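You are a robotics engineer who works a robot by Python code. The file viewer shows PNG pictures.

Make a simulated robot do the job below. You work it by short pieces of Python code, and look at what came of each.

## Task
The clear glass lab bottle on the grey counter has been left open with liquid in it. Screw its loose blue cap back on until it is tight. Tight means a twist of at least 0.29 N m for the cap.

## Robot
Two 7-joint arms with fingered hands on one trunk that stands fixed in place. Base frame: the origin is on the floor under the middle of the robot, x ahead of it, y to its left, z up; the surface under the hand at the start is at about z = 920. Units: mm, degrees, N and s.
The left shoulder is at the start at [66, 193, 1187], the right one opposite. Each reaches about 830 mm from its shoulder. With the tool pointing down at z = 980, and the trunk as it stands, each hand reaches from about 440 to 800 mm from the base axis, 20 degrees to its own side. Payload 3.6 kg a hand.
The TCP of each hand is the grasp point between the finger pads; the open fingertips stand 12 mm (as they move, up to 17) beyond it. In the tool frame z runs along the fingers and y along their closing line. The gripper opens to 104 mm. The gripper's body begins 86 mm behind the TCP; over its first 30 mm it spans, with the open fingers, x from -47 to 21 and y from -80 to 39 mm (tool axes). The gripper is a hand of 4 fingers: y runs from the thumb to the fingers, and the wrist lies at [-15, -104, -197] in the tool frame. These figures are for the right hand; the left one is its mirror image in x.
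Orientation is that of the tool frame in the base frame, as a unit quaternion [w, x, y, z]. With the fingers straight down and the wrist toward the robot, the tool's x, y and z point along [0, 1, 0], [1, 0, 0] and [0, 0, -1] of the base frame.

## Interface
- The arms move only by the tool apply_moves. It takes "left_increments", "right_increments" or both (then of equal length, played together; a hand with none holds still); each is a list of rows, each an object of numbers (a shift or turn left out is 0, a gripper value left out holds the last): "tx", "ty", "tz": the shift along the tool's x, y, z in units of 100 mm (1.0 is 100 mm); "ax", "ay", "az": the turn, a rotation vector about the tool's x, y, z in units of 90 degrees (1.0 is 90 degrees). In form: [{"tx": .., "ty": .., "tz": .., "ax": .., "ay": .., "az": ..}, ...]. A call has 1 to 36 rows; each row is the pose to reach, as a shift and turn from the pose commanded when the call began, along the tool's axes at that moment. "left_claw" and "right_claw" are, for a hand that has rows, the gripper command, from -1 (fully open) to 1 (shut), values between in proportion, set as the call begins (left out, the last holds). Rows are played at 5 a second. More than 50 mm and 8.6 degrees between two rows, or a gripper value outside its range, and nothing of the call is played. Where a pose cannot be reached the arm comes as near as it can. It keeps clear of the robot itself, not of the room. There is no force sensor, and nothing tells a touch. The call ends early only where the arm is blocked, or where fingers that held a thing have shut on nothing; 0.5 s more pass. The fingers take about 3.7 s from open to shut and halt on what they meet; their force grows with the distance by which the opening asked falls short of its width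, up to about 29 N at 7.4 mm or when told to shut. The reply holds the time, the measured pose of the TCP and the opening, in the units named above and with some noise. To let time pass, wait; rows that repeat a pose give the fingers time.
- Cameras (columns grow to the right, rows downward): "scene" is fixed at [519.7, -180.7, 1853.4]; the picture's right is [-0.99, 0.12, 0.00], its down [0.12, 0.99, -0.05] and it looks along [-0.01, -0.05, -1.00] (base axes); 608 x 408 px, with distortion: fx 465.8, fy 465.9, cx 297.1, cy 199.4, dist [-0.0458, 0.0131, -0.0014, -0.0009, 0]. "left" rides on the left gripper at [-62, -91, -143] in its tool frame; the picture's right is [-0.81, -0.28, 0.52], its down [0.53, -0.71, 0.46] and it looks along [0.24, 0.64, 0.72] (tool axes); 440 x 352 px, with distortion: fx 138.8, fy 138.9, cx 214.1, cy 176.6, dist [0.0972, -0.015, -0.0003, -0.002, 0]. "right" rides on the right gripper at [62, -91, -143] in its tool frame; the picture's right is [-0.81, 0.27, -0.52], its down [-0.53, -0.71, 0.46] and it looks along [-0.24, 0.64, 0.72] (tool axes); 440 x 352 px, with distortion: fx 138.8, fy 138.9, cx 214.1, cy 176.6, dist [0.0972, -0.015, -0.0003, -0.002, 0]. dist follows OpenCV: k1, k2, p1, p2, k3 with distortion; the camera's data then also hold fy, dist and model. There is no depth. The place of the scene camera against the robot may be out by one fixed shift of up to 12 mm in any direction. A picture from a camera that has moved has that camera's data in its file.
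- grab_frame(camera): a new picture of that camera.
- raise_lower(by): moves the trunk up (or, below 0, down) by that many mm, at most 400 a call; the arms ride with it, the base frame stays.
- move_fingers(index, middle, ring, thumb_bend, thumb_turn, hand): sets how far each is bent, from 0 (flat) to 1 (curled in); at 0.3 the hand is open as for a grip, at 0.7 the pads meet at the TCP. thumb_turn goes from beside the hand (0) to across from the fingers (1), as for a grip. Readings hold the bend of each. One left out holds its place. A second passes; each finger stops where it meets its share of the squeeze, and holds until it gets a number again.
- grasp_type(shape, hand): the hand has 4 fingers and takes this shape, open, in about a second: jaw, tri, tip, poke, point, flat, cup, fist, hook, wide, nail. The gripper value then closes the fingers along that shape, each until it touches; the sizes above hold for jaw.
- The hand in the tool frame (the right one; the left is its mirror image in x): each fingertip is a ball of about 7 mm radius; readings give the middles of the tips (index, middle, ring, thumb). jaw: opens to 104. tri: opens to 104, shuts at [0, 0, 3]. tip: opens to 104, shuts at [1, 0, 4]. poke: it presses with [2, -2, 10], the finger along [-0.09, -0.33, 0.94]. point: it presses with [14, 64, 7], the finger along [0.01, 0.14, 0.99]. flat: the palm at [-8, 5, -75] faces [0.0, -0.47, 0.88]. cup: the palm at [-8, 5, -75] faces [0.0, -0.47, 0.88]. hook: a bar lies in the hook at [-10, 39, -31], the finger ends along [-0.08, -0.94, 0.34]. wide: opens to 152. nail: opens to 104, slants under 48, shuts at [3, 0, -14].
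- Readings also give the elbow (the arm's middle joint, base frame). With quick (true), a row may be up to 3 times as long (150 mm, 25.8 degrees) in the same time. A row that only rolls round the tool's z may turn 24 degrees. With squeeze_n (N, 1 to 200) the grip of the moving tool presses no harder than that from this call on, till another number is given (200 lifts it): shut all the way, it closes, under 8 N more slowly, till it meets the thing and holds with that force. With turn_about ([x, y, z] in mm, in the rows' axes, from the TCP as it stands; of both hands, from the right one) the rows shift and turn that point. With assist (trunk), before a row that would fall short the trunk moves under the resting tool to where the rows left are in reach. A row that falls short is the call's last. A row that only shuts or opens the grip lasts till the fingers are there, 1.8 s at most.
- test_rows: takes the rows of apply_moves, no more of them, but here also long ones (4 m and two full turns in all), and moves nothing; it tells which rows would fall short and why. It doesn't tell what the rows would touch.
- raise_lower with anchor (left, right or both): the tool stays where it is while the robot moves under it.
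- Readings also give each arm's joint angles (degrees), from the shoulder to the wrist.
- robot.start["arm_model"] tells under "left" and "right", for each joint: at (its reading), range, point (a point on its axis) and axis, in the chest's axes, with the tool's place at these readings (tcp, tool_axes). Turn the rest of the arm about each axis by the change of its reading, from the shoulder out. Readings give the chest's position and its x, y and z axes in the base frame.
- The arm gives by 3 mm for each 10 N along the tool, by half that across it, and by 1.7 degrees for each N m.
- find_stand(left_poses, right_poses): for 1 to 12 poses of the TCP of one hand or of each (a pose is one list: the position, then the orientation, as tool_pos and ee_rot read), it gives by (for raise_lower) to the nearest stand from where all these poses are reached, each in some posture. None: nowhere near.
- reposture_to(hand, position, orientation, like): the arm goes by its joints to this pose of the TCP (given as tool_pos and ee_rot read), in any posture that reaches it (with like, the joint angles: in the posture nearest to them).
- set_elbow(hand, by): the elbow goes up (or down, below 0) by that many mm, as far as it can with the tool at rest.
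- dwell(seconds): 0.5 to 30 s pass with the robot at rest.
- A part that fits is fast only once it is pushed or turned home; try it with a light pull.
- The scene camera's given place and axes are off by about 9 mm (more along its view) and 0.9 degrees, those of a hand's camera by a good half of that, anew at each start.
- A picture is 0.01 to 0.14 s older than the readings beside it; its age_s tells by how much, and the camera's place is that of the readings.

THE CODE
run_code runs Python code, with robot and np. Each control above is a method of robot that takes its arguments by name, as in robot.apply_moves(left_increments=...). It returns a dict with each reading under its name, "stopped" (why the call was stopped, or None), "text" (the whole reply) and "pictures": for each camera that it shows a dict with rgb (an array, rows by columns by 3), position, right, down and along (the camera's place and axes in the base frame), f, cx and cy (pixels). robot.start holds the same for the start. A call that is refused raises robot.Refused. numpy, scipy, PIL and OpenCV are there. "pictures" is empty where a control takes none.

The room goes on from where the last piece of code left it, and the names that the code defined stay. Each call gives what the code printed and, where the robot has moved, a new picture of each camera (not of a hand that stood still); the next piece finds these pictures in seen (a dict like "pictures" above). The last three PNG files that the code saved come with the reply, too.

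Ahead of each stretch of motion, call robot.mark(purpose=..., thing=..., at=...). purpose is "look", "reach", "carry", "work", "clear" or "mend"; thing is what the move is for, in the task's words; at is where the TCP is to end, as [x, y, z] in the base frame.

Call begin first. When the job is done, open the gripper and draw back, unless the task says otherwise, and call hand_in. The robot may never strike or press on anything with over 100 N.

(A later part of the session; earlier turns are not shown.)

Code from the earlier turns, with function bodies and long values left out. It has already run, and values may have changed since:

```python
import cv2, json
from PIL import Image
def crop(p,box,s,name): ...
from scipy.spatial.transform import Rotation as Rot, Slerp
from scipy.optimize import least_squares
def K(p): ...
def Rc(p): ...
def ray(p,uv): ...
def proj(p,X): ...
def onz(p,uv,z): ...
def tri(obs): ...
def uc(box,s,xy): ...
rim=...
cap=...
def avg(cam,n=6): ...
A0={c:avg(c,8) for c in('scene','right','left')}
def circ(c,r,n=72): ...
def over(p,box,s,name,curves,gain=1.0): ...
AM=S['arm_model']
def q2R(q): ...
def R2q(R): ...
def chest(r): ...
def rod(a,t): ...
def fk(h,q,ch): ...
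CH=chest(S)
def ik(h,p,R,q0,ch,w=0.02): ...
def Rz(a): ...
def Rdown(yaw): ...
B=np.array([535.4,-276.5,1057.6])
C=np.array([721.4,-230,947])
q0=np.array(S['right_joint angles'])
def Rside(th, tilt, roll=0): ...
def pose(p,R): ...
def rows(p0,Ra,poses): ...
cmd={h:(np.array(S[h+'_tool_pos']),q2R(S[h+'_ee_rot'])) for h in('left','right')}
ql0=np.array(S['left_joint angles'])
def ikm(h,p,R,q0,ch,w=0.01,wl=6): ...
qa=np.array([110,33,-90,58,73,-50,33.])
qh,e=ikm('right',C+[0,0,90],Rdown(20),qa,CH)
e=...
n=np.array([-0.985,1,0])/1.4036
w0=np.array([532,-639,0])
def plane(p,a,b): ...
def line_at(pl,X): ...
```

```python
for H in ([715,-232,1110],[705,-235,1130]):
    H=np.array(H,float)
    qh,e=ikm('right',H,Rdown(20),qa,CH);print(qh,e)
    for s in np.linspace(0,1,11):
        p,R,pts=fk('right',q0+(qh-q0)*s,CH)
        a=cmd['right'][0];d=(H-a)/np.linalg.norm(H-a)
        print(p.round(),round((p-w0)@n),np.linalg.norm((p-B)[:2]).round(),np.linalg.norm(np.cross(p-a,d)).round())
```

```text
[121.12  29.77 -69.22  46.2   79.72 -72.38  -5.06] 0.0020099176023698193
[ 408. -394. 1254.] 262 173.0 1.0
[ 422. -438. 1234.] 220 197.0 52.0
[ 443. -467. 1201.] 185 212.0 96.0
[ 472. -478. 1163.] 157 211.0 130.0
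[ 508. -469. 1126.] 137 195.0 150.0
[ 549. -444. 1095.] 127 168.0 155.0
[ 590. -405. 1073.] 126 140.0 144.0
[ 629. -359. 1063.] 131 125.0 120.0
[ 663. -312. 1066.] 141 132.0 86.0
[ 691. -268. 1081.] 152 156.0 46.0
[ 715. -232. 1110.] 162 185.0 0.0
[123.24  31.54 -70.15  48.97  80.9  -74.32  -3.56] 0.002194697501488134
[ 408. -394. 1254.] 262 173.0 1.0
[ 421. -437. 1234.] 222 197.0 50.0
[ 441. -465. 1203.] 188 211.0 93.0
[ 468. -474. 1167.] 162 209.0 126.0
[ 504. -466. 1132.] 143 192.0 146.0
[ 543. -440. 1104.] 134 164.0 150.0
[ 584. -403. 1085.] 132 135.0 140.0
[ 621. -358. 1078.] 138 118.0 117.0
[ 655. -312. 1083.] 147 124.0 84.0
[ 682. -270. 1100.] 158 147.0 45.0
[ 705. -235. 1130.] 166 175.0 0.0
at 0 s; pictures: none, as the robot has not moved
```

```python
LOG=[]
def show(r,hands=('left','right')):
    LOG.append(r)
    print('t',r['clock'],'stopped',r['stopped'],'chest',r['chest position'])
    for h in hands:
        R=q2R(r[h+'_ee_rot'])
        print(h,r[h+'_tool_pos'],'dpos',np.array(r[h+'_tool_pos'])-cmd[h][0],'drot',np.degrees(Rot.from_matrix(R@cmd[h][1].T).as_rotvec()),'open',r[h+'_opening'])
        print('   tips',r[h+'_fingertips'],'bend',r[h+'_bend'])
        print('   q',r[h+'_joint angles'],'elbow',r[h+'_elbow'])
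robot.mark(purpose='reach',thing='blue cap',at=[721,-230,945])
r=robot.grasp_type(shape='tri',hand='right');show(r,['right'])
r=robot.reposture_to(hand='right',position=[float(v) for v in H],orientation=R2q(Rdown(20)),like=[float(v) for v in qh])
cmd['right']=(H.copy(),Rdown(20));show(r);print(r['text'])
```

```text
t 0.9 stopped None chest [49.0, -1.1, 1194.8]
right [407.7, -393.2, 1254.0] dpos [-0.2 -0.2  0. ] drot [ 0.    0.   -0.16] open 101.6
   tips [[8.3, 58.2, 3.5], [-8.9, 59.1, 3.7], [-25.0, -6.4, -50.0], [0.1, -59.2, 2.9]] bend [0.31, 0.3, 0.92, 0.3, 0.97]
   q [42.4, 111.5, 18.2, 104.1, 108.5, -81.1, 19.9] elbow [59.5, -482.4, 1311.0]
t 3.8 stopped None chest [49.0, -1.0, 1194.9]
left [471.9, 13.8, 1208.4] dpos [ 0.   0.1 -0.1] drot [0. 0. 0.] open 103.7
   tips [[-5.4, 58.0, 3.4], [11.1, 59.2, 3.6], [28.5, 60.0, -0.3], [0.7, -58.7, 1.6]] bend [0.3, 0.3, 0.3, 0.3, 0.97]
   q [127.3, 20.3, -59.6, 106.5, 70.1, -115.2, 75.1] elbow [361.8, 274.0, 1258.4]
right [705.8, -234.1, 1130.0] dpos [0.8 0.9 0. ] drot [-0.38  0.26  0.04] open 102.2
   tips [[8.3, 58.2, 3.5], [-8.9, 59.1, 3.7], [-25.0, -6.1, -54.7], [-0.2, -59.4, 1.5]] bend [0.31, 0.3, 0.95, 0.3, 0.97]
   q [121.6, 30.5, -65.4, 48.0, 77.2, -76.1, -4.7] elbow [348.1, -329.4, 1225.6]
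clock: 3.8
left_tool_pos: [471.9, 13.8, 1208.4]
left_ee_rot: [0.0, 0.706, 0.708, 0.0]
left_opening: 103.7
left_shape: jaw
left_bend: [0.3, 0.3, 0.3, 0.3, 0.97]
left_fingertips: [[-5.4, 58.0, 3.4], [11.1, 59.2, 3.6], [28.5, 60.0, -0.3], [0.7, -58.7, 1.6]]
left_joint angles: [127.3, 20.3, -59.6, 106.5, 70.1, -115.2, 75.1]
left_elbow: [361.8, 274.0, 1258.4]
right_tool_pos: [705.8, -234.1, 1130.0]
right_ee_rot: [0.0, 0.573, 0.819, -0.004]
right_opening: 102.2
right_shape: tri
right_bend: [0.31, 0.3, 0.95, 0.3, 0.97]
right_fingertips: [[8.3, 58.2, 3.5], [-8.9, 59.1, 3.7], [-25.0, -6.1, -54.7], [-0.2, -59.4, 1.5]]
right_joint angles: [121.6, 30.5, -65.4, 48.0, 77.2, -76.1, -4.7]
right_elbow: [348.1, -329.4, 1225.6]
trunk travel left (down, up): [-419.0, 117.0]
chest position: [49.0, -1.0, 1194.9]
chest axes: [[0.8944, -0.0001, -0.4473], [0.0, 1.0, -0.0001], [0.4473, 0.0001, 0.8944]]
at 4 s; pictures: scene, right
```

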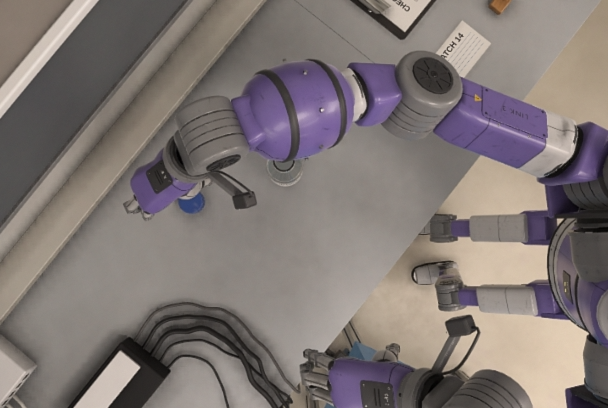

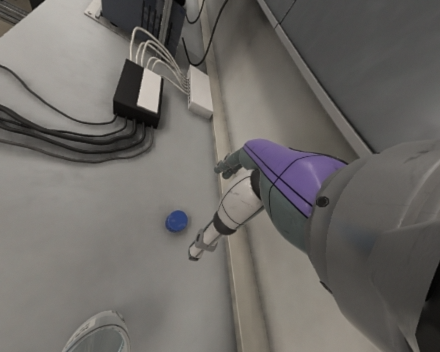

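```python
from scipy.ndimage import map_coordinates, gaussian_filter
A1={'right':avg('right',6)}
def corr(p,d):
    R=Rc(p);q=dict(p);q['position']=p['position']+R@d[:3]
    R2=R@Rot.from_rotvec(np.radians(d[3:])).as_matrix();q['right'],q['down'],q['along']=R2.T;return q
def hull(p,c,r,h):
    u=proj(p,np.r_[circ(c,r,48),circ(np.array(c)-[0,0,h],r,48)])
    idx=cv2.convexHull(u.astype(np.float32),returnPoints=False)[:,0];return u[idx]
def sdist(poly,pts):
    a=poly;b=np.roll(poly,-1,0);e=b-a;nn=np.c_[e[:,1],-e[:,0]];nn/=np.linalg.norm(nn,axis=1)[:,None]+1e-12
    nn*=np.sign(((a-poly.mean(0))*nn).sum(1))[:,None]
    return (pts@nn.T-(a*nn).sum(1)).max(1)
def cap_pts(p,c0,rmax,n=36):
    im=p['rgb'].astype(float);bl=im[...,2]-im[...,0];red=im[...,0]
    out=[]
    for t in np.linspace(0,2*np.pi,n,endpoint=False):
        s=np.arange(0,rmax,0.1);xy=c0+np.outer(s,[np.cos(t),np.sin(t)])
        v=map_coordinates(bl,xy.T[::-1],order=1);i=np.argmax(v<12)
        g=np.gradient(map_coordinates(gaussian_filter(red,0.5),xy.T[::-1],order=3))
        lo=max(i-15,0);j=lo+np.argmax(g[lo:i+15]);out.append(xy[j])
    return np.array(out)
def rim_pts(p,u,w=2.5):
    g=gaussian_filter(p['rgb'].astype(float).mean(2),0.5);out=[]
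    for i in range(len(u)):
        e=u[(i+1)%len(u)]-u[i-1];nn=np.array([e[1],-e[0]])/np.linalg.norm(e)
        s=np.arange(-w,w+.01,.1);xy=u[i]+np.outer(s,nn);v=map_coordinates(g,xy.T[::-1],order=3);j=np.argmin(v)
        if 2<j<len(s)-3 and min(v[:j].max(),v[j:].max())-v[j]>12: out.append(xy[j])
    return np.array(out)
OBS=[]
for (cam,(p,uv),(p2,uv2)) in zip(('scene','right','left'),rim,cap):
    p=A0[cam];u=proj(p,circ(B,17,36));u+=uv-(u.max(0)+u.min(0))/2
    OBS.append(('rim',cam,p,rim_pts(p,u)));OBS.append(('cap',cam,p,cap_pts(p,uv2,20)))
OBS.append(('cap','right',A1['right'],cap_pts(A1['right'],np.array([177,221.]),20)))
def pts_img(p,pts,s=8,m=8,size=400):
    c=(pts.max(0)+pts.min(0))/2;hw=(pts.max(0)-pts.min(0)).max()/2+m;s=size/(2*hw)
    M=np.array([[s,0,size/2-s*c[0]],[0,s,size/2-s*c[1]]])
    im=cv2.warpAffine(p['rgb'],M,(size,size),flags=cv2.INTER_CUBIC)
    for u in pts: cv2.circle(im,tuple(int(round(v)) for v in M@np.r_[u,1]),1,(255,0,0),-1)
    return im
def sheet(ims,name,nc=4):
    ims=list(ims)
    while len(ims)%nc: ims.append(np.zeros_like(ims[0]))
    Image.fromarray(np.vstack([np.hstack(ims[i:i+nc]) for i in range(0,len(ims),nc)])).save(name)
sheet([pts_img(o[2],o[3],size=330) for o in OBS],'a.png')
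CI={'scene':0,'right':1,'left':2}
FEAT={}
def solve(verbose=True):
    names=list(FEAT)
    x0=np.r_[np.zeros(18),B,17,C,23.5,21,np.ravel([tri([(p,uv) for _,p,uv in FEAT[k]])[0] for k in names])]
    def f(x):
        d=x[:18].reshape(3,6);res=[d[0]/[8,8,12,.6,.6,.6],d[1]/[3,3,3,.35,.35,.35],d[2]/[3,3,3,.35,.35,.35]]
        for kind,cam,p,pts in OBS:
            pc=corr(p,d[CI[cam]])
            poly=hull(pc,x[18:21],x[21],0.001) if kind=='rim' else hull(pc,x[22:25],x[25],x[26])
            res.append(sdist(poly,pts)/0.8)
        for i,k in enumerate(names):
            for cam,p,uv in FEAT[k]: res.append((proj(corr(p,d[CI[cam]]),x[27+3*i:30+3*i])[0]-uv)/0.5)
        return np.concatenate(res)
    s=least_squares(f,x0,loss='soft_l1',diff_step=None,x_scale=1.0);x=s.x
    sd=np.sqrt(np.diag(np.linalg.pinv(s.jac.T@s.jac)))
    if verbose:
        print('cams',x[:18].reshape(3,6),'\nsd',sd[:18].reshape(3,6));print('rim',x[18:22],sd[18:22]);print('cap',x[22:27],sd[22:27],'rms',np.sqrt(np.mean(s.fun[18:]**2)))
        for i,k in enumerate(names): print(k,x[27+3*i:30+3*i],[ (proj(corr(p,x[:18].reshape(3,6)[CI[cam]]),x[27+3*i:30+3*i])[0]-uv).round(1).tolist() for cam,p,uv in FEAT[k]])
    return x
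X=solve()
crop(A0['right'],(60,10,180,100),9,'b.png');crop(A1['right'],(100,45,220,135),9,'c.png')
```

```text
cams [[-0.68  3.07  3.56 -0.57 -0.22 -0.64]
 [-1.4   1.7  -3.02 -0.15  0.14  0.21]
 [-1.09  0.54  0.87 -0.19  0.01 -0.01]] 
sd [[5.58 6.92 6.33 0.5  0.38 0.41]
 [2.   2.66 3.67 0.31 0.26 0.31]
 [2.73 2.08 2.73 0.31 0.26 0.32]]
rim [ 536.81 -276.12 1053.67   16.81] [2.39 1.46 3.56 0.17]
cap [ 729.45 -230.56  939.57   23.66   22.53] [2.78 2.07 5.57 0.35 1.67] rms 0.19749066748490843
at 4 s; pictures: a.png, b.png, c.png
```

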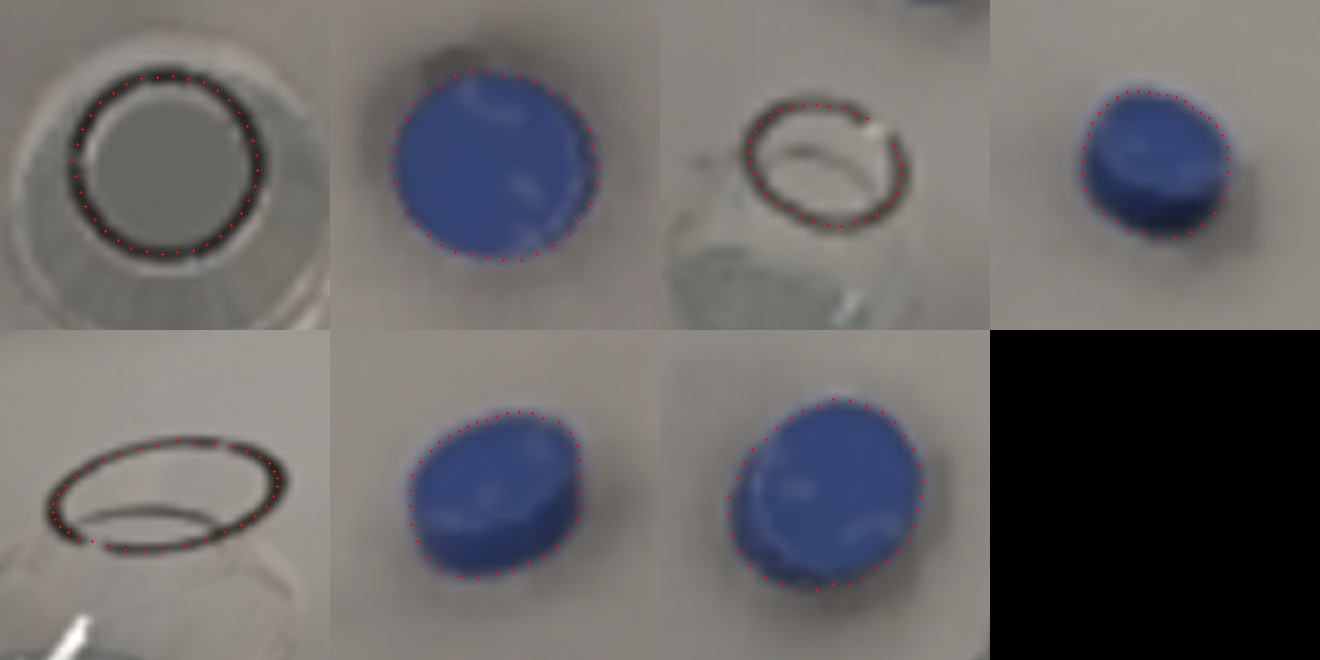

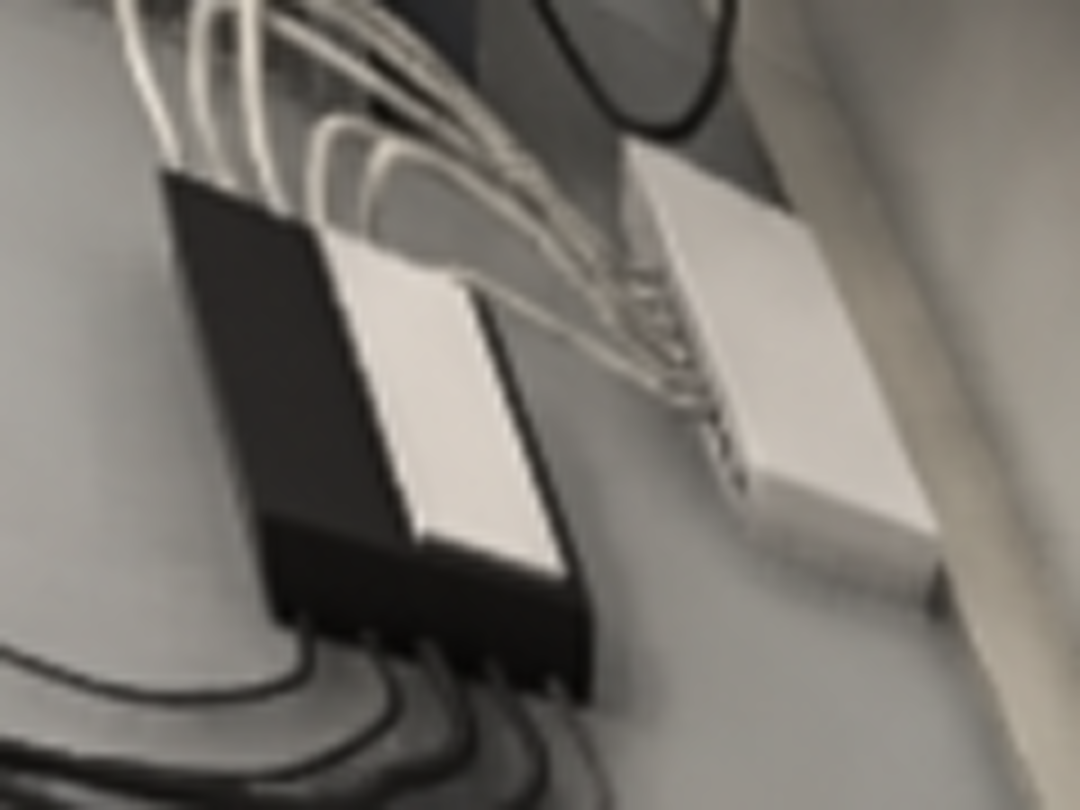

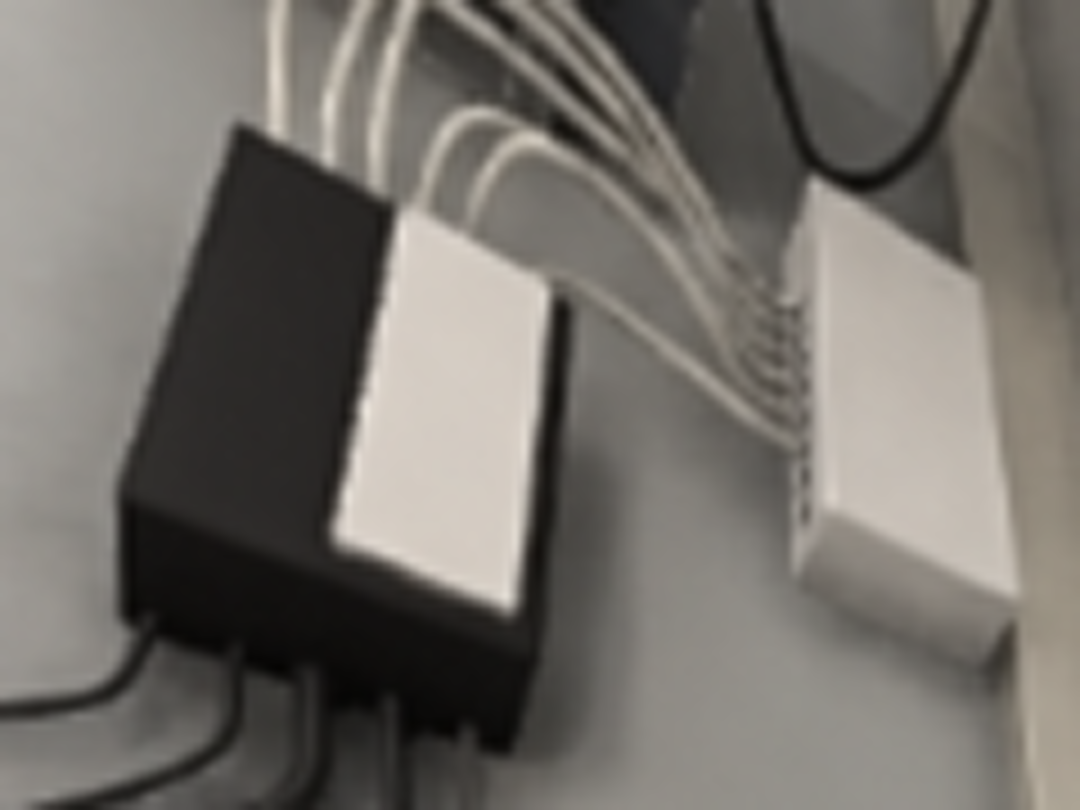

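```python
from scipy.interpolate import CubicSpline
FEAT['lab1']=[('right',A0['right'],uc((60,10),9,(567,578))),('right',A1['right'],uc((100,45),9,(513,617))),('scene',A0['scene'],uc((0,0),2,(241,700)))]
FEAT['lab2']=[('right',A0['right'],uc((60,10),9,(414,537))),('right',A1['right'],uc((100,45),9,(331,541))),('scene',A0['scene'],uc((0,0),2,(281,736)))]
FEAT['bk']=[('right',A0['right'],uc((60,10),9,(160,167))),('right',A1['right'],uc((100,45),9,(235,119)))]
FEAT['wh']=[('right',A0['right'],uc((60,10),9,(622,135))),('right',A1['right'],uc((100,45),9,(812,174)))]
X=solve()
def ease(n): 
    s=np.arange(1,n+1)/n; return 0.5*s+0.5*(3*s**2-2*s**3)
def path(h,p,R,n,via=None,rot_end=1.0):
    p0,Ra=cmd[h];p=np.array(p,float);rv=Rot.from_matrix(Ra.T@R).as_rotvec();out=[]
    for s in ease(n):
        if via is None: x=p0+(p-p0)*s
        else:
            c=[p0]+[np.array(v,float) for v in via]+[p]
            while len(c)>1: c=[a+(b-a)*s for a,b in zip(c,c[1:])]
            x=c[0]
        out.append((x,Ra@Rot.from_rotvec(rv*min(1,s/rot_end)).as_matrix()))
    return out
def args(paths): return {h+'_increments':rows(*cmd[h],ps) for h,ps in paths.items()}
def test(**paths): print(robot.test_rows(**args(paths))['text'])
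def go(paths,**kw):
    r=robot.apply_moves(**args(paths),**kw)
    for h,ps in paths.items(): cmd[h]=(np.array(ps[-1][0]),ps[-1][1])
    show(r,list(paths))
    extra=[l for l in r['text'].split('\n') if not l.startswith(('clock','left_','right_','trunk travel','chest'))]
    if extra: print(extra)
    return r
RL=Rside(-85,25,5);print(RL)
ap=np.array([np.cos(np.radians(-85)),np.sin(np.radians(-85)),0])
GL=np.r_[X[18:20],970]-2*ap
PL=GL-75*ap+[0,0,22]
print(np.degrees(np.linalg.norm(Rot.from_matrix(cmd['left'][1].T@RL).as_rotvec())))
pl=path('left',PL,RL,18,via=[(515,-110,1060)]);pr=path('right',np.r_[X[22:24],1005],Rdown(20),18)
test(left=pl,right=pr)
q=ql0.copy()
for p,R in pl:
    q,e=ik('left',p,R,q,CH);pts=fk('left',q,CH)[2];print(p.round(),q.round(),round(e,1),pts[3].round(),pts[5].round())
```

```text
cams [[-0.38  0.53  3.81 -0.72 -0.18 -0.33]
 [-1.15  2.   -5.4  -0.19  0.21  0.16]
 [-0.63  0.83  0.27 -0.09  0.07  0.03]] 
sd [[5.11 5.4  5.93 0.37 0.37 0.18]
 [2.11 1.88 3.53 0.23 0.23 0.21]
 [2.46 2.06 2.21 0.28 0.24 0.32]]
rim [ 535.51 -276.44 1054.72   16.78] [0.   1.03 3.33 0.16]
cap [ 728.06 -231.55  940.86   23.65   22.53] [1.5  1.21 4.86 0.32 1.66] rms 0.20813923243716922
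lab1 [884.79  36.41 966.11] [[-0.2, 0.3], [0.2, -0.2], [0.0, -0.0]]
lab2 [852.35  75.49 961.35] [[-0.2, -0.1], [-0.0, 0.1], [-0.1, -0.1]]
bk [944.1  234.97 963.95] [[-0.0, 0.1], [0.0, -0.1]]
wh [1259.65  247.46  955.61] [[0.1, -0.1], [-0.1, 0.1]]
[[ 0.05  1.    0.08]
 [ 0.43  0.05 -0.9 ]
 [-0.9   0.08 -0.42]]
65.00017992656373
every row is in reach
left fingertips at the last pose, as now bent (base frame): [[586.0, -203.0, 1000.0], [588.0, -196.0, 984.0], [589.0, -185.0, 971.0], [470.0, -205.0, 986.0]]
right fingertips at the last pose, as now bent (base frame): [[780.0, -204.0, 1002.0], [787.0, -220.0, 1001.0], [730.0, -257.0, 1060.0], [672.0, -252.0, 1003.0]]
[ 475.    6. 1199.] [ 126.   21.  -60.  107.   69. -113.   77.] 0.0 [ 361.  278. 1250.] [ 369.   28. 1395.]
[ 478.   -4. 1187.] [ 124.   21.  -60.  108.   68. -111.   79.] 0.0 [ 363.  278. 1239.] [ 372.   27. 1382.]
[ 482.  -16. 1174.] [ 121.   21.  -60.  110.   66. -108.   81.] 0.0 [ 365.  278. 1225.] [ 375.   26. 1366.]
[ 486.  -28. 1159.] [ 118.   21.  -61.  111.   63. -105.   83.] 0.0 [ 367.  279. 1210.] [ 378.   24. 1348.]
[ 490.  -42. 1144.] [ 115.   21.  -61.  112.   60. -101.   85.] 0.0 [ 368.  279. 1193.] [ 381.   23. 1328.]
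[ 495.  -57. 1128.] [112.  21. -62. 113.  57. -97.  87.] 0.0 [ 367.  279. 1175.] [ 385.   22. 1306.]
[ 499.  -72. 1111.] [108.  21. -62. 114.  53. -93.  89.] 0.0 [ 366.  279. 1156.] [ 388.   20. 1283.]
[ 504.  -87. 1096.] [105.  21. -63. 114.  49. -88.  92.] 0.0 [ 364.  279. 1136.] [ 391.   18. 1258.]
[ 508. -102. 1080.] [101.  21. -64. 114.  45. -83.  94.] 0.0 [ 360.  278. 1116.] [ 394.   15. 1234.]
[ 511. -116. 1066.] [ 97.  20. -64. 114.  40. -78.  96.] 0.0 [ 355.  276. 1096.] [ 397.   12. 1209.]
[ 515. -130. 1052.] [ 93.  20. -65. 113.  36. -73.  97.] 0.0 [ 349.  273. 1077.] [ 400.    9. 1184.]
[ 518. -144. 1039.] [ 89.  19. -65. 112.  32. -68.  99.] 0.0 [ 342.  269. 1058.] [ 402.    5. 1160.]
[ 521. -156. 1028.] [ 86.  18. -65. 111.  27. -63. 101.] 0.0 [ 335.  265. 1041.] [ 404.    1. 1137.]
[ 523. -167. 1018.] [ 83.  17. -65. 109.  24. -58. 103.] 0.0 [ 327.  260. 1025.] [ 406.   -4. 1116.]
[ 525. -178. 1010.] [ 80.  16. -65. 107.  20. -53. 104.] 0.0 [ 319.  254. 1011.] [ 407.   -9. 1096.]
[ 527. -187. 1002.] [ 77.  15. -64. 105.  17. -49. 105.] 0.0 [312. 248. 999.] [ 408.  -13. 1079.]
[ 528. -194.  996.] [ 75.  14. -64. 103.  14. -46. 106.] 0.0 [305. 242. 989.] [ 409.  -17. 1065.]
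[ 529. -200.  992.] [ 73.  13. -64. 102.  12. -43. 107.] 0.0 [300. 237. 981.] [ 410.  -20. 1054.]
at 4 s; pictures: scene
```

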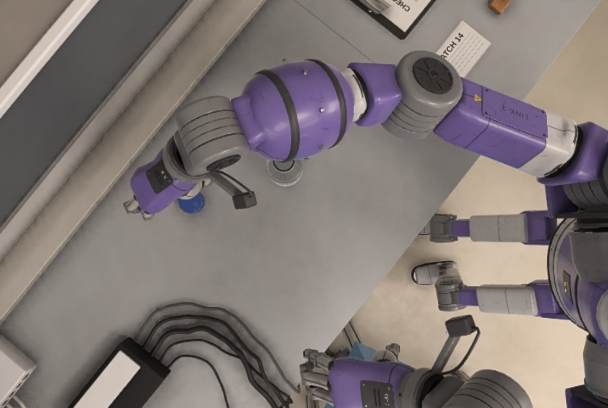

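```python
robot.mark(purpose='reach',thing='blue cap (right hand) and glass lab bottle (left hand)',at=[728,-232,943])
pl=path('left',PL,RL,14,via=[(515,-110,1060)]);pr=path('right',np.r_[X[22:24],1005],Rdown(20),14)
r=go(dict(left=pl,right=pr),right_claw=-0.45,left_claw=-1)
```

```text
t 7.1 stopped None chest [48.3, 0.4, 1198.1]
left [527.6, -199.2, 992.2] dpos [-1.2   0.53  0.2 ] drot [-0.1   0.01 -0.01] open 103.7
   tips [[-5.4, 58.0, 3.4], [11.1, 59.2, 3.6], [28.5, 60.0, -0.3], [0.7, -58.7, 1.6]] bend [0.3, 0.3, 0.3, 0.3, 0.97]
   q [77.8, 15.1, -69.9, 101.4, 10.0, -41.7, 115.8] elbow [312.1, 245.8, 1002.1]
right [728.6, -232.6, 1005.9] dpos [ 0.54 -1.05  0.9 ] drot [-0.28  0.2   0.04] open 78.7
   tips [[8.0, 45.0, 4.5], [-9.1, 45.2, 4.0], [-25.0, -6.1, -54.7], [0.2, -46.2, 3.0]] bend [0.41, 0.41, 0.95, 0.39, 0.99]
   q [109.0, 28.8, -65.2, 45.2, 74.7, -63.5, -7.6] elbow [350.3, -320.3, 1164.5]
["left joints allow a turn about the tool's z of: [340.0, -140.0]", "right joints allow a turn about the tool's z of: [80.0, -10.0]"]
at 7 s; pictures: scene, right, left
```

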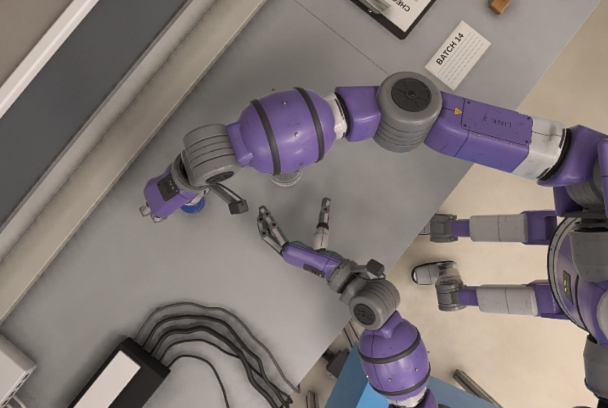

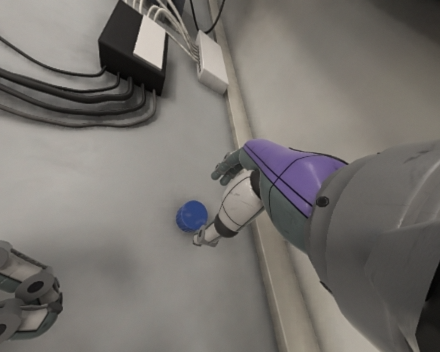

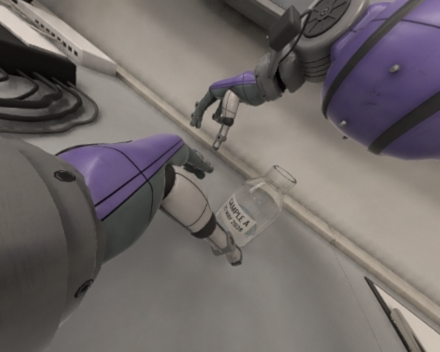

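```python
A2={c:avg(c,6) for c in('scene','right','left')};r2=r
def cc(p,cam): return corr(p,X[:18].reshape(3,6)[CI[cam]])
def tipsW(r,h): return np.array(r[h+'_fingertips'])@q2R(r[h+'_ee_rot']).T+r[h+'_tool_pos']
def models(): return [circ(X[18:21],X[21],36),circ(X[22:25],X[25],36),circ(X[22:25]-[0,0,X[26]],X[25],36),circ(np.r_[X[18:20],919],34,36),circ(np.r_[X[18:20],1000],34,36)]
over(cc(A2['left'],'left'),(170,90,330,280),6,'a.png',models()+[tipsW(r,'left'),tipsW(r,'right')],1.5)
over(cc(A2['right'],'right'),(160,150,260,255),9,'b.png',models()+[tipsW(r,'right')],1.3)
over(cc(A2['scene'],'scene'),(125,150,350,270),6,'c.png',models()+[tipsW(r,'left'),tipsW(r,'right')],1.3)
```

```text
at 7 s; pictures: a.png, b.png, c.png
```

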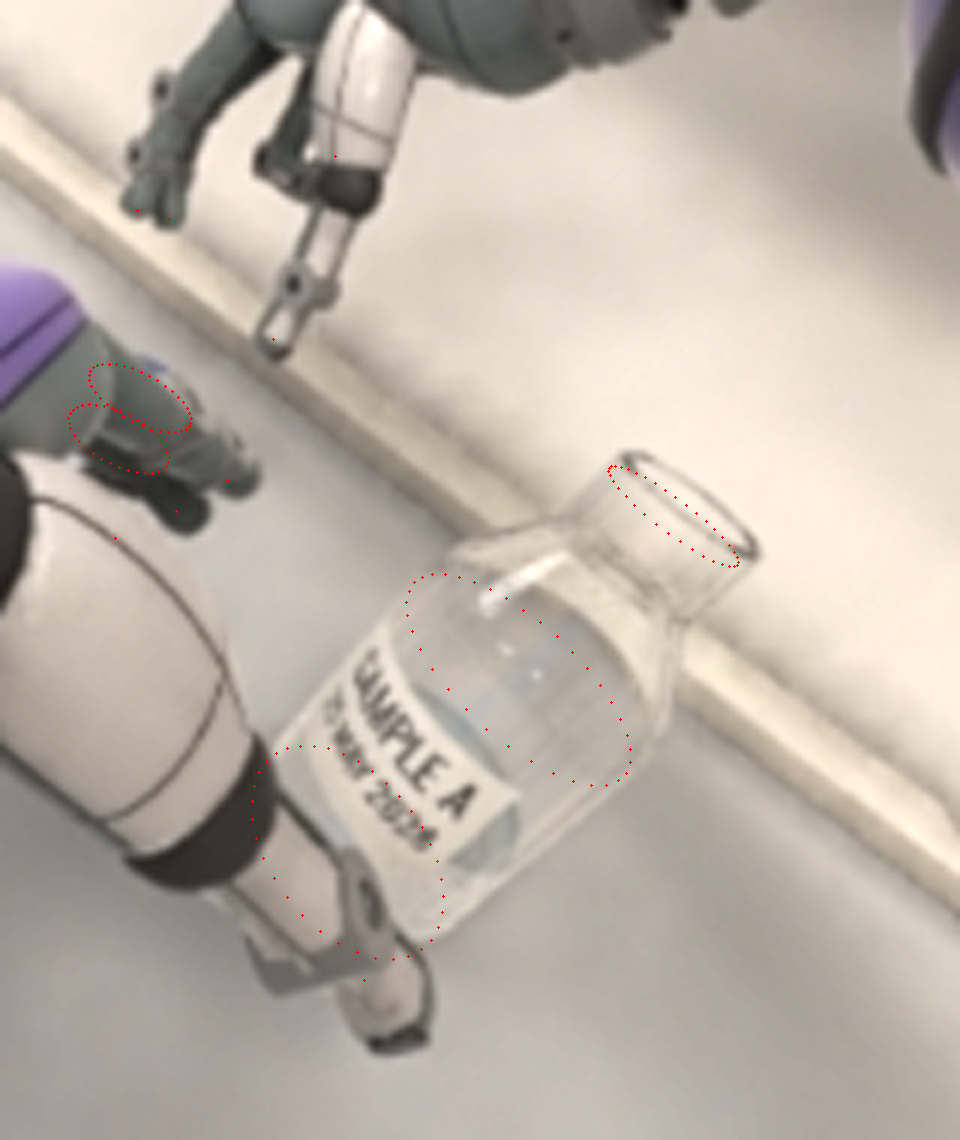

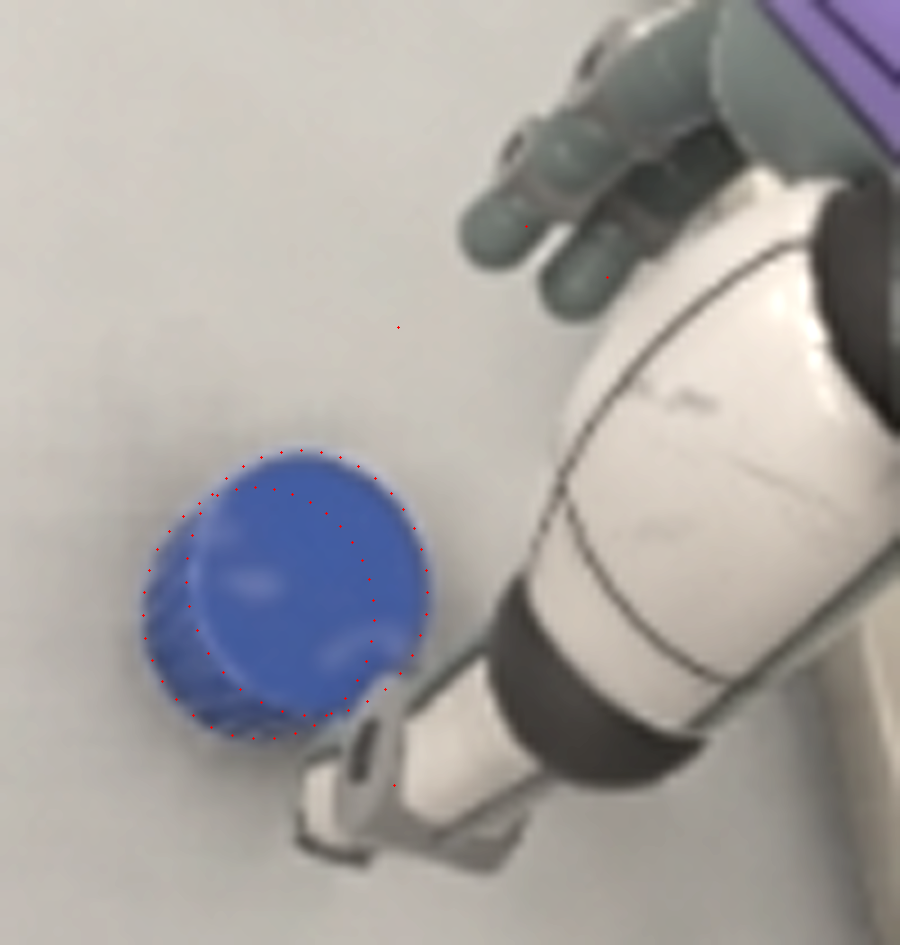

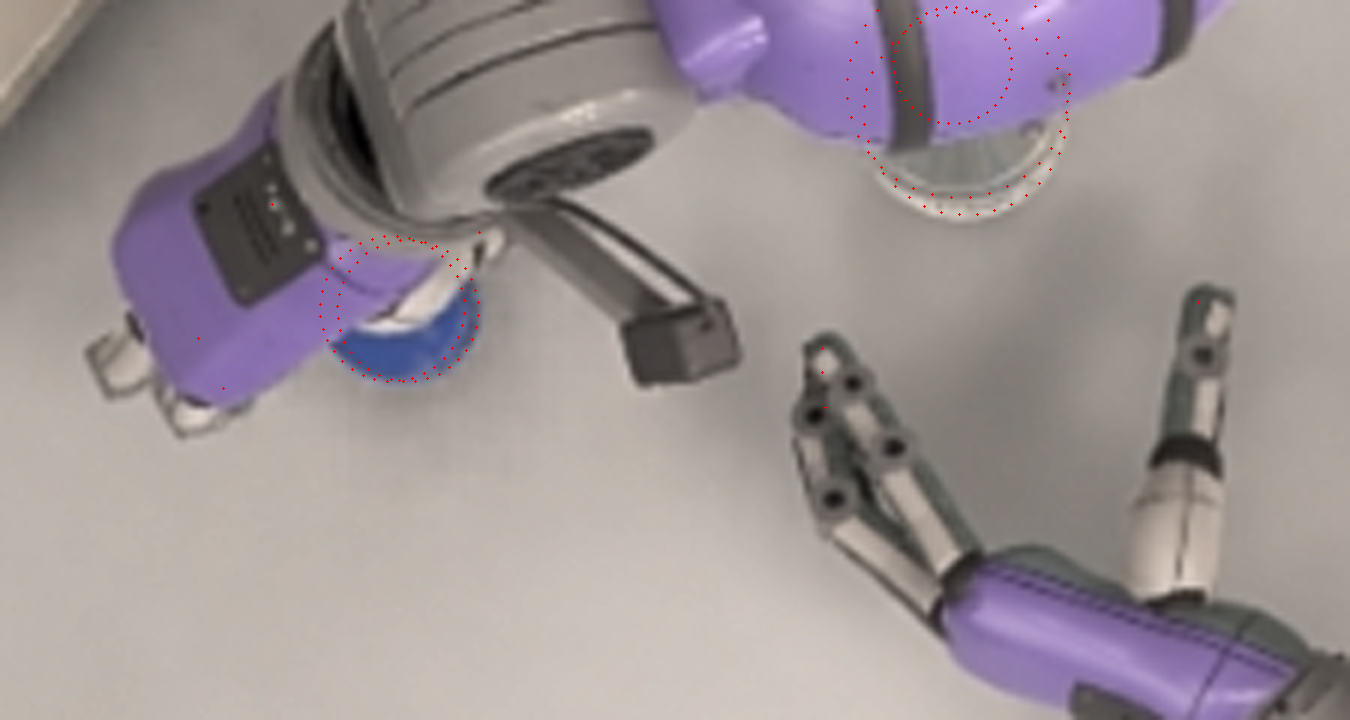

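```python
p=A2['left']
pts=np.array([uc((170,90),6,xy) for xy in[(624,458),(634,455),(660,466),(690,483),(720,507),(745,533),(756,551),(748,557)]])
OBS.append(('rim','left',p,pts))
p=A2['right'];pts=cap_pts(p,uc((160,150),9,(290,595)),26,48)
ang=np.degrees(np.linspace(0,2*np.pi,48,endpoint=False));pts=pts[(ang<25)|(ang>85)]
OBS.append(('cap','right',p,pts))
X=solve()
crop(A2['right'],(95,0,235,105),8,'b.png')
over(cc(A2['left'],'left'),(180,0,440,200),5,'a.png',models()+[tipsW(r,'left'),tipsW(r,'right')],1.4)
over(cc(A2['right'],'right'),(160,150,260,255),9,'c.png',models()+[tipsW(r,'right')],1.3)
CH=chest(r);qr=np.array(r['right_joint angles']);print(fk('right',qr,CH))
```

```text
cams [[-0.87  2.89  4.2  -0.68 -0.18 -0.41]
 [-0.99 -1.63 -7.7  -0.22  0.2   0.08]
 [-4.    0.11 -0.05 -0.07  0.16 -0.03]] 
sd [[5.02 5.39 5.61 0.37 0.36 0.17]
 [1.49 1.17 2.7  0.15 0.14 0.19]
 [2.17 1.71 1.73 0.24 0.24 0.2 ]]
rim [ 536.21 -274.2  1058.14   16.74] [0.   0.   2.04 0.17]
cap [ 727.74 -229.42  945.17   23.44   23.06] [1.45 0.61 3.39 0.28 1.42] rms 0.23086882682857274
lab1 [882.82  37.24 970.96] [[-0.2, 0.2], [0.2, -0.2], [0.0, -0.0]]
lab2 [850.5   76.03 966.27] [[-0.1, -0.2], [-0.0, 0.2], [-0.1, -0.1]]
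bk [942.06 235.31 968.17] [[-0.0, 0.0], [0.0, -0.0]]
wh [1265.36  253.9   955.24] [[-0.0, -0.2], [-0.0, 0.2]]
(array([ 727.96, -231.37, 1006.92]), array([[-0.34,  0.94, -0.  ],
       [ 0.94,  0.34, -0.  ],
       [-0.  , -0.  , -1.  ]]), array([[  66.2 , -124.2 , 1189.19],
       [  66.2 , -192.2 , 1189.2 ],
       [ 147.53, -237.26, 1178.51],
       [ 351.52, -319.28, 1164.05],
       [ 447.85, -324.8 , 1170.37],
       [ 635.59, -280.75, 1204.57],
       [ 666.56, -269.49, 1160.46]]))
at 7 s; pictures: b.png, a.png, c.png
```

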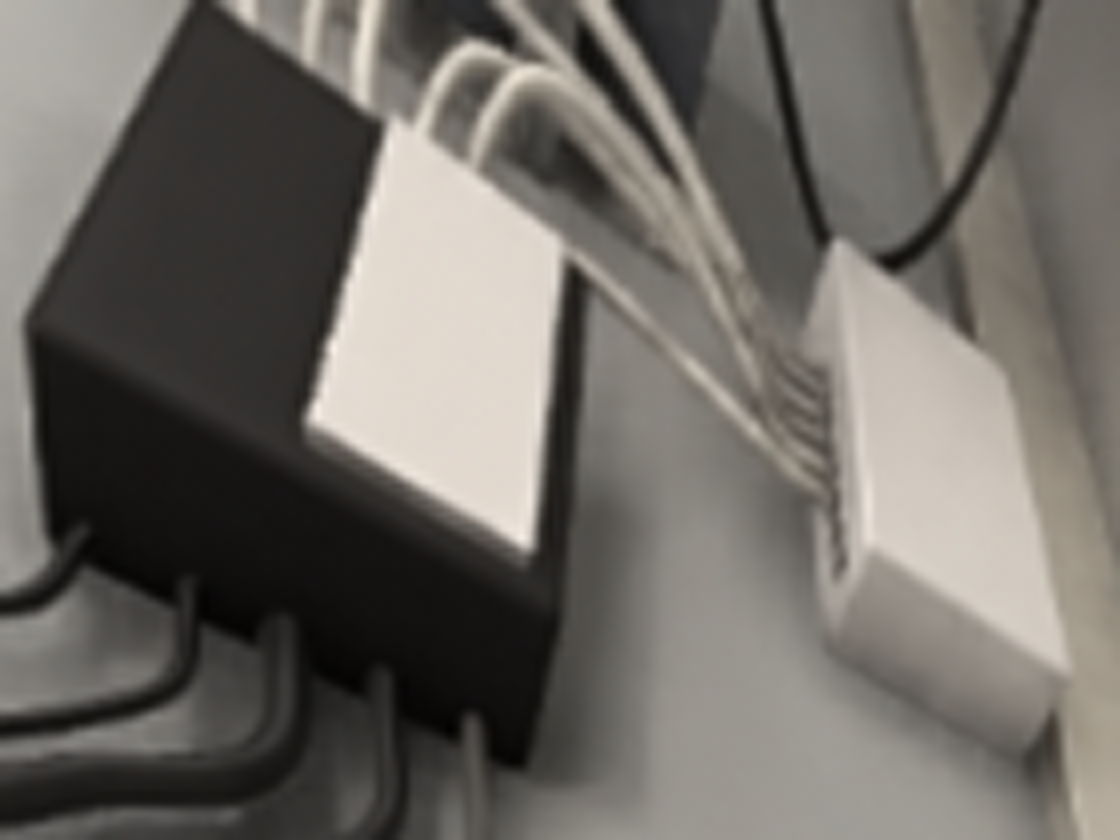

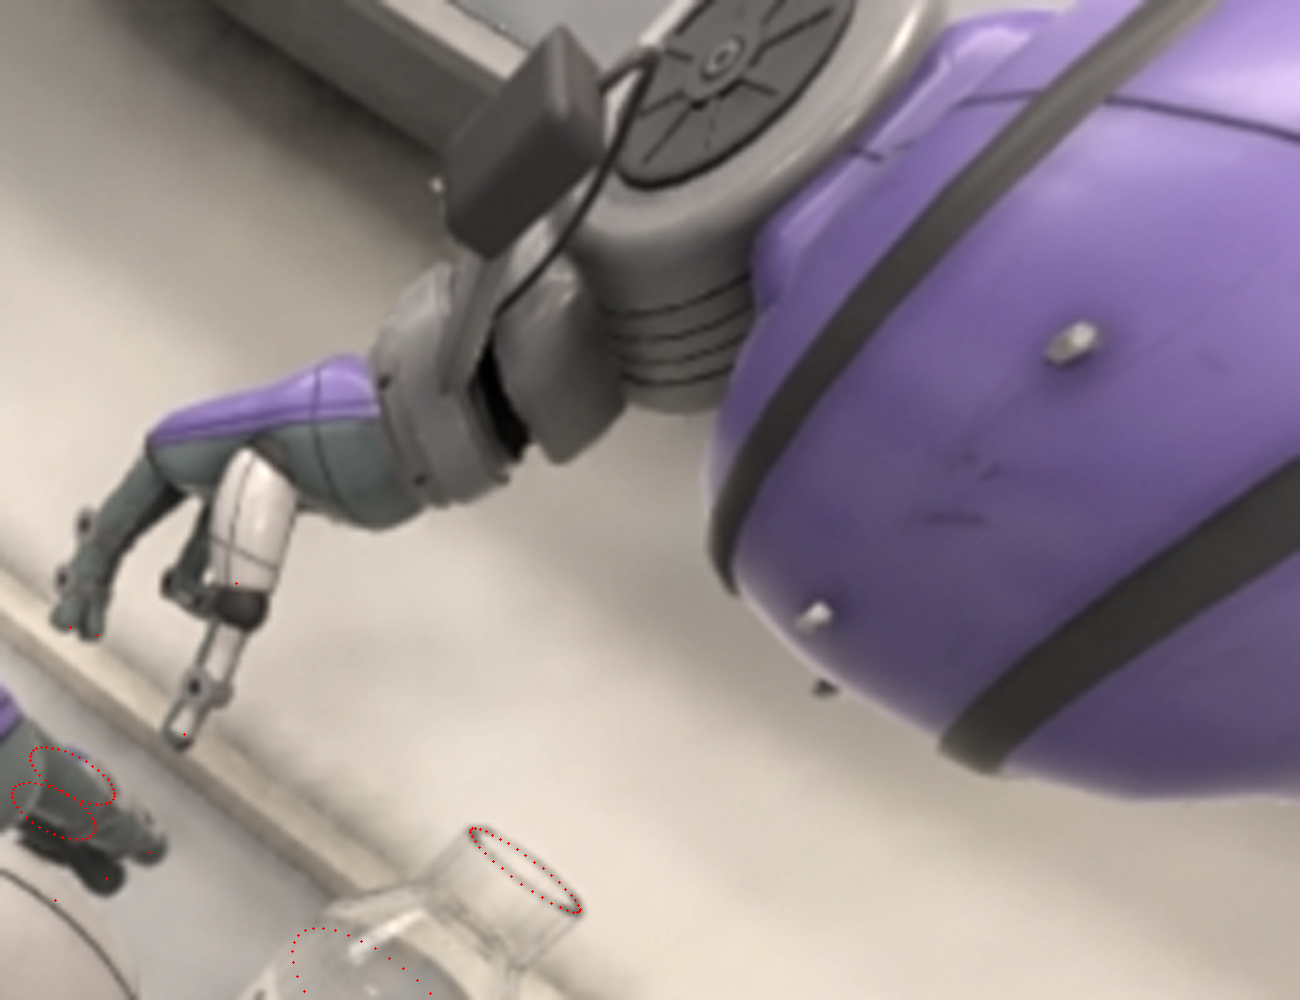

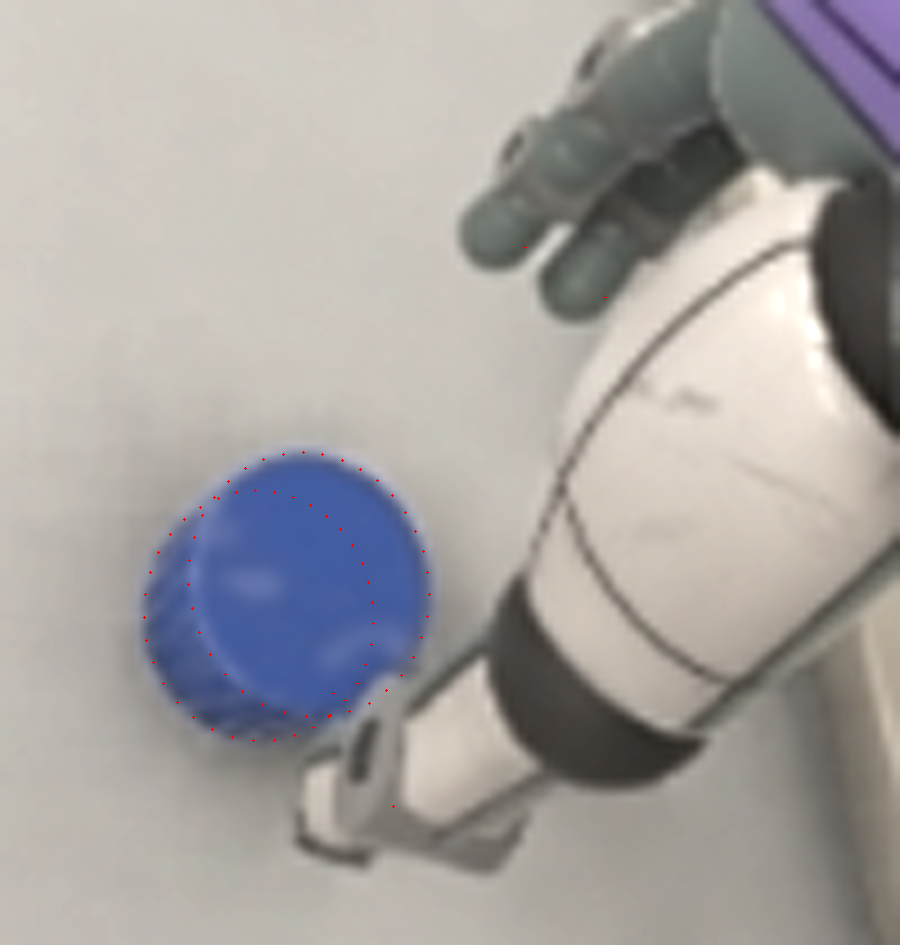

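```python
def hull(p,c,r,h):
    if h<0.01: return proj(p,circ(c,r,72))
    u=proj(p,np.r_[circ(c,r,72),circ(np.array(c)-[0,0,h],r,72)])
    idx=cv2.convexHull(u.astype(np.float32),returnPoints=False)[:,0];return u[idx]
FEAT['lab1'].append(('right',A2['right'],uc((95,0),8,(531,560))))
FEAT['lab2'].append(('right',A2['right'],uc((95,0),8,(302,424))))
FEAT['wh'].append(('right',A2['right'],uc((95,0),8,(835,235))))
X=solve()
over(cc(A2['left'],'left'),(170,90,330,280),6,'a.png',models()+[tipsW(r,'left'),tipsW(r,'right')],1.5)
over(cc(A2['right'],'right'),(160,150,260,255),9,'b.png',models()+[tipsW(r,'right')],1.3)
```

```text
cams [[-0.41  2.59  7.59 -0.69 -0.24 -0.43]
 [-0.5  -1.7  -8.56 -0.21  0.2   0.16]
 [-3.52 -0.21  0.53  0.    0.16 -0.03]] 
sd [[5.37 5.4  5.42 0.37 0.37 0.23]
 [2.25 1.85 3.35 0.18 0.14 0.21]
 [2.69 2.06 2.21 0.23 0.25 0.27]]
rim [ 536.45 -274.19 1058.67   16.68] [2.81 1.71 2.15 0.18]
cap [ 727.12 -229.48  946.8    23.33   23.05] [3.25 1.87 3.12 0.27 1.43] rms 0.2471134246003169
lab1 [880.74  35.3  974.13] [[-0.1, 0.2], [0.2, -0.1], [-0.0, -0.0], [-0.1, -0.0]]
lab2 [847.09  72.75 972.65] [[-0.1, -0.7], [-0.2, -0.3], [0.0, -0.2], [0.1, 0.3]]
bk [942.01 234.73 969.91] [[-0.0, 0.1], [0.0, -0.1]]
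wh [1247.48  241.11  966.02] [[0.2, -0.1], [0.0, 0.0], [-0.2, -0.0]]
at 7 s; pictures: a.png, b.png
```

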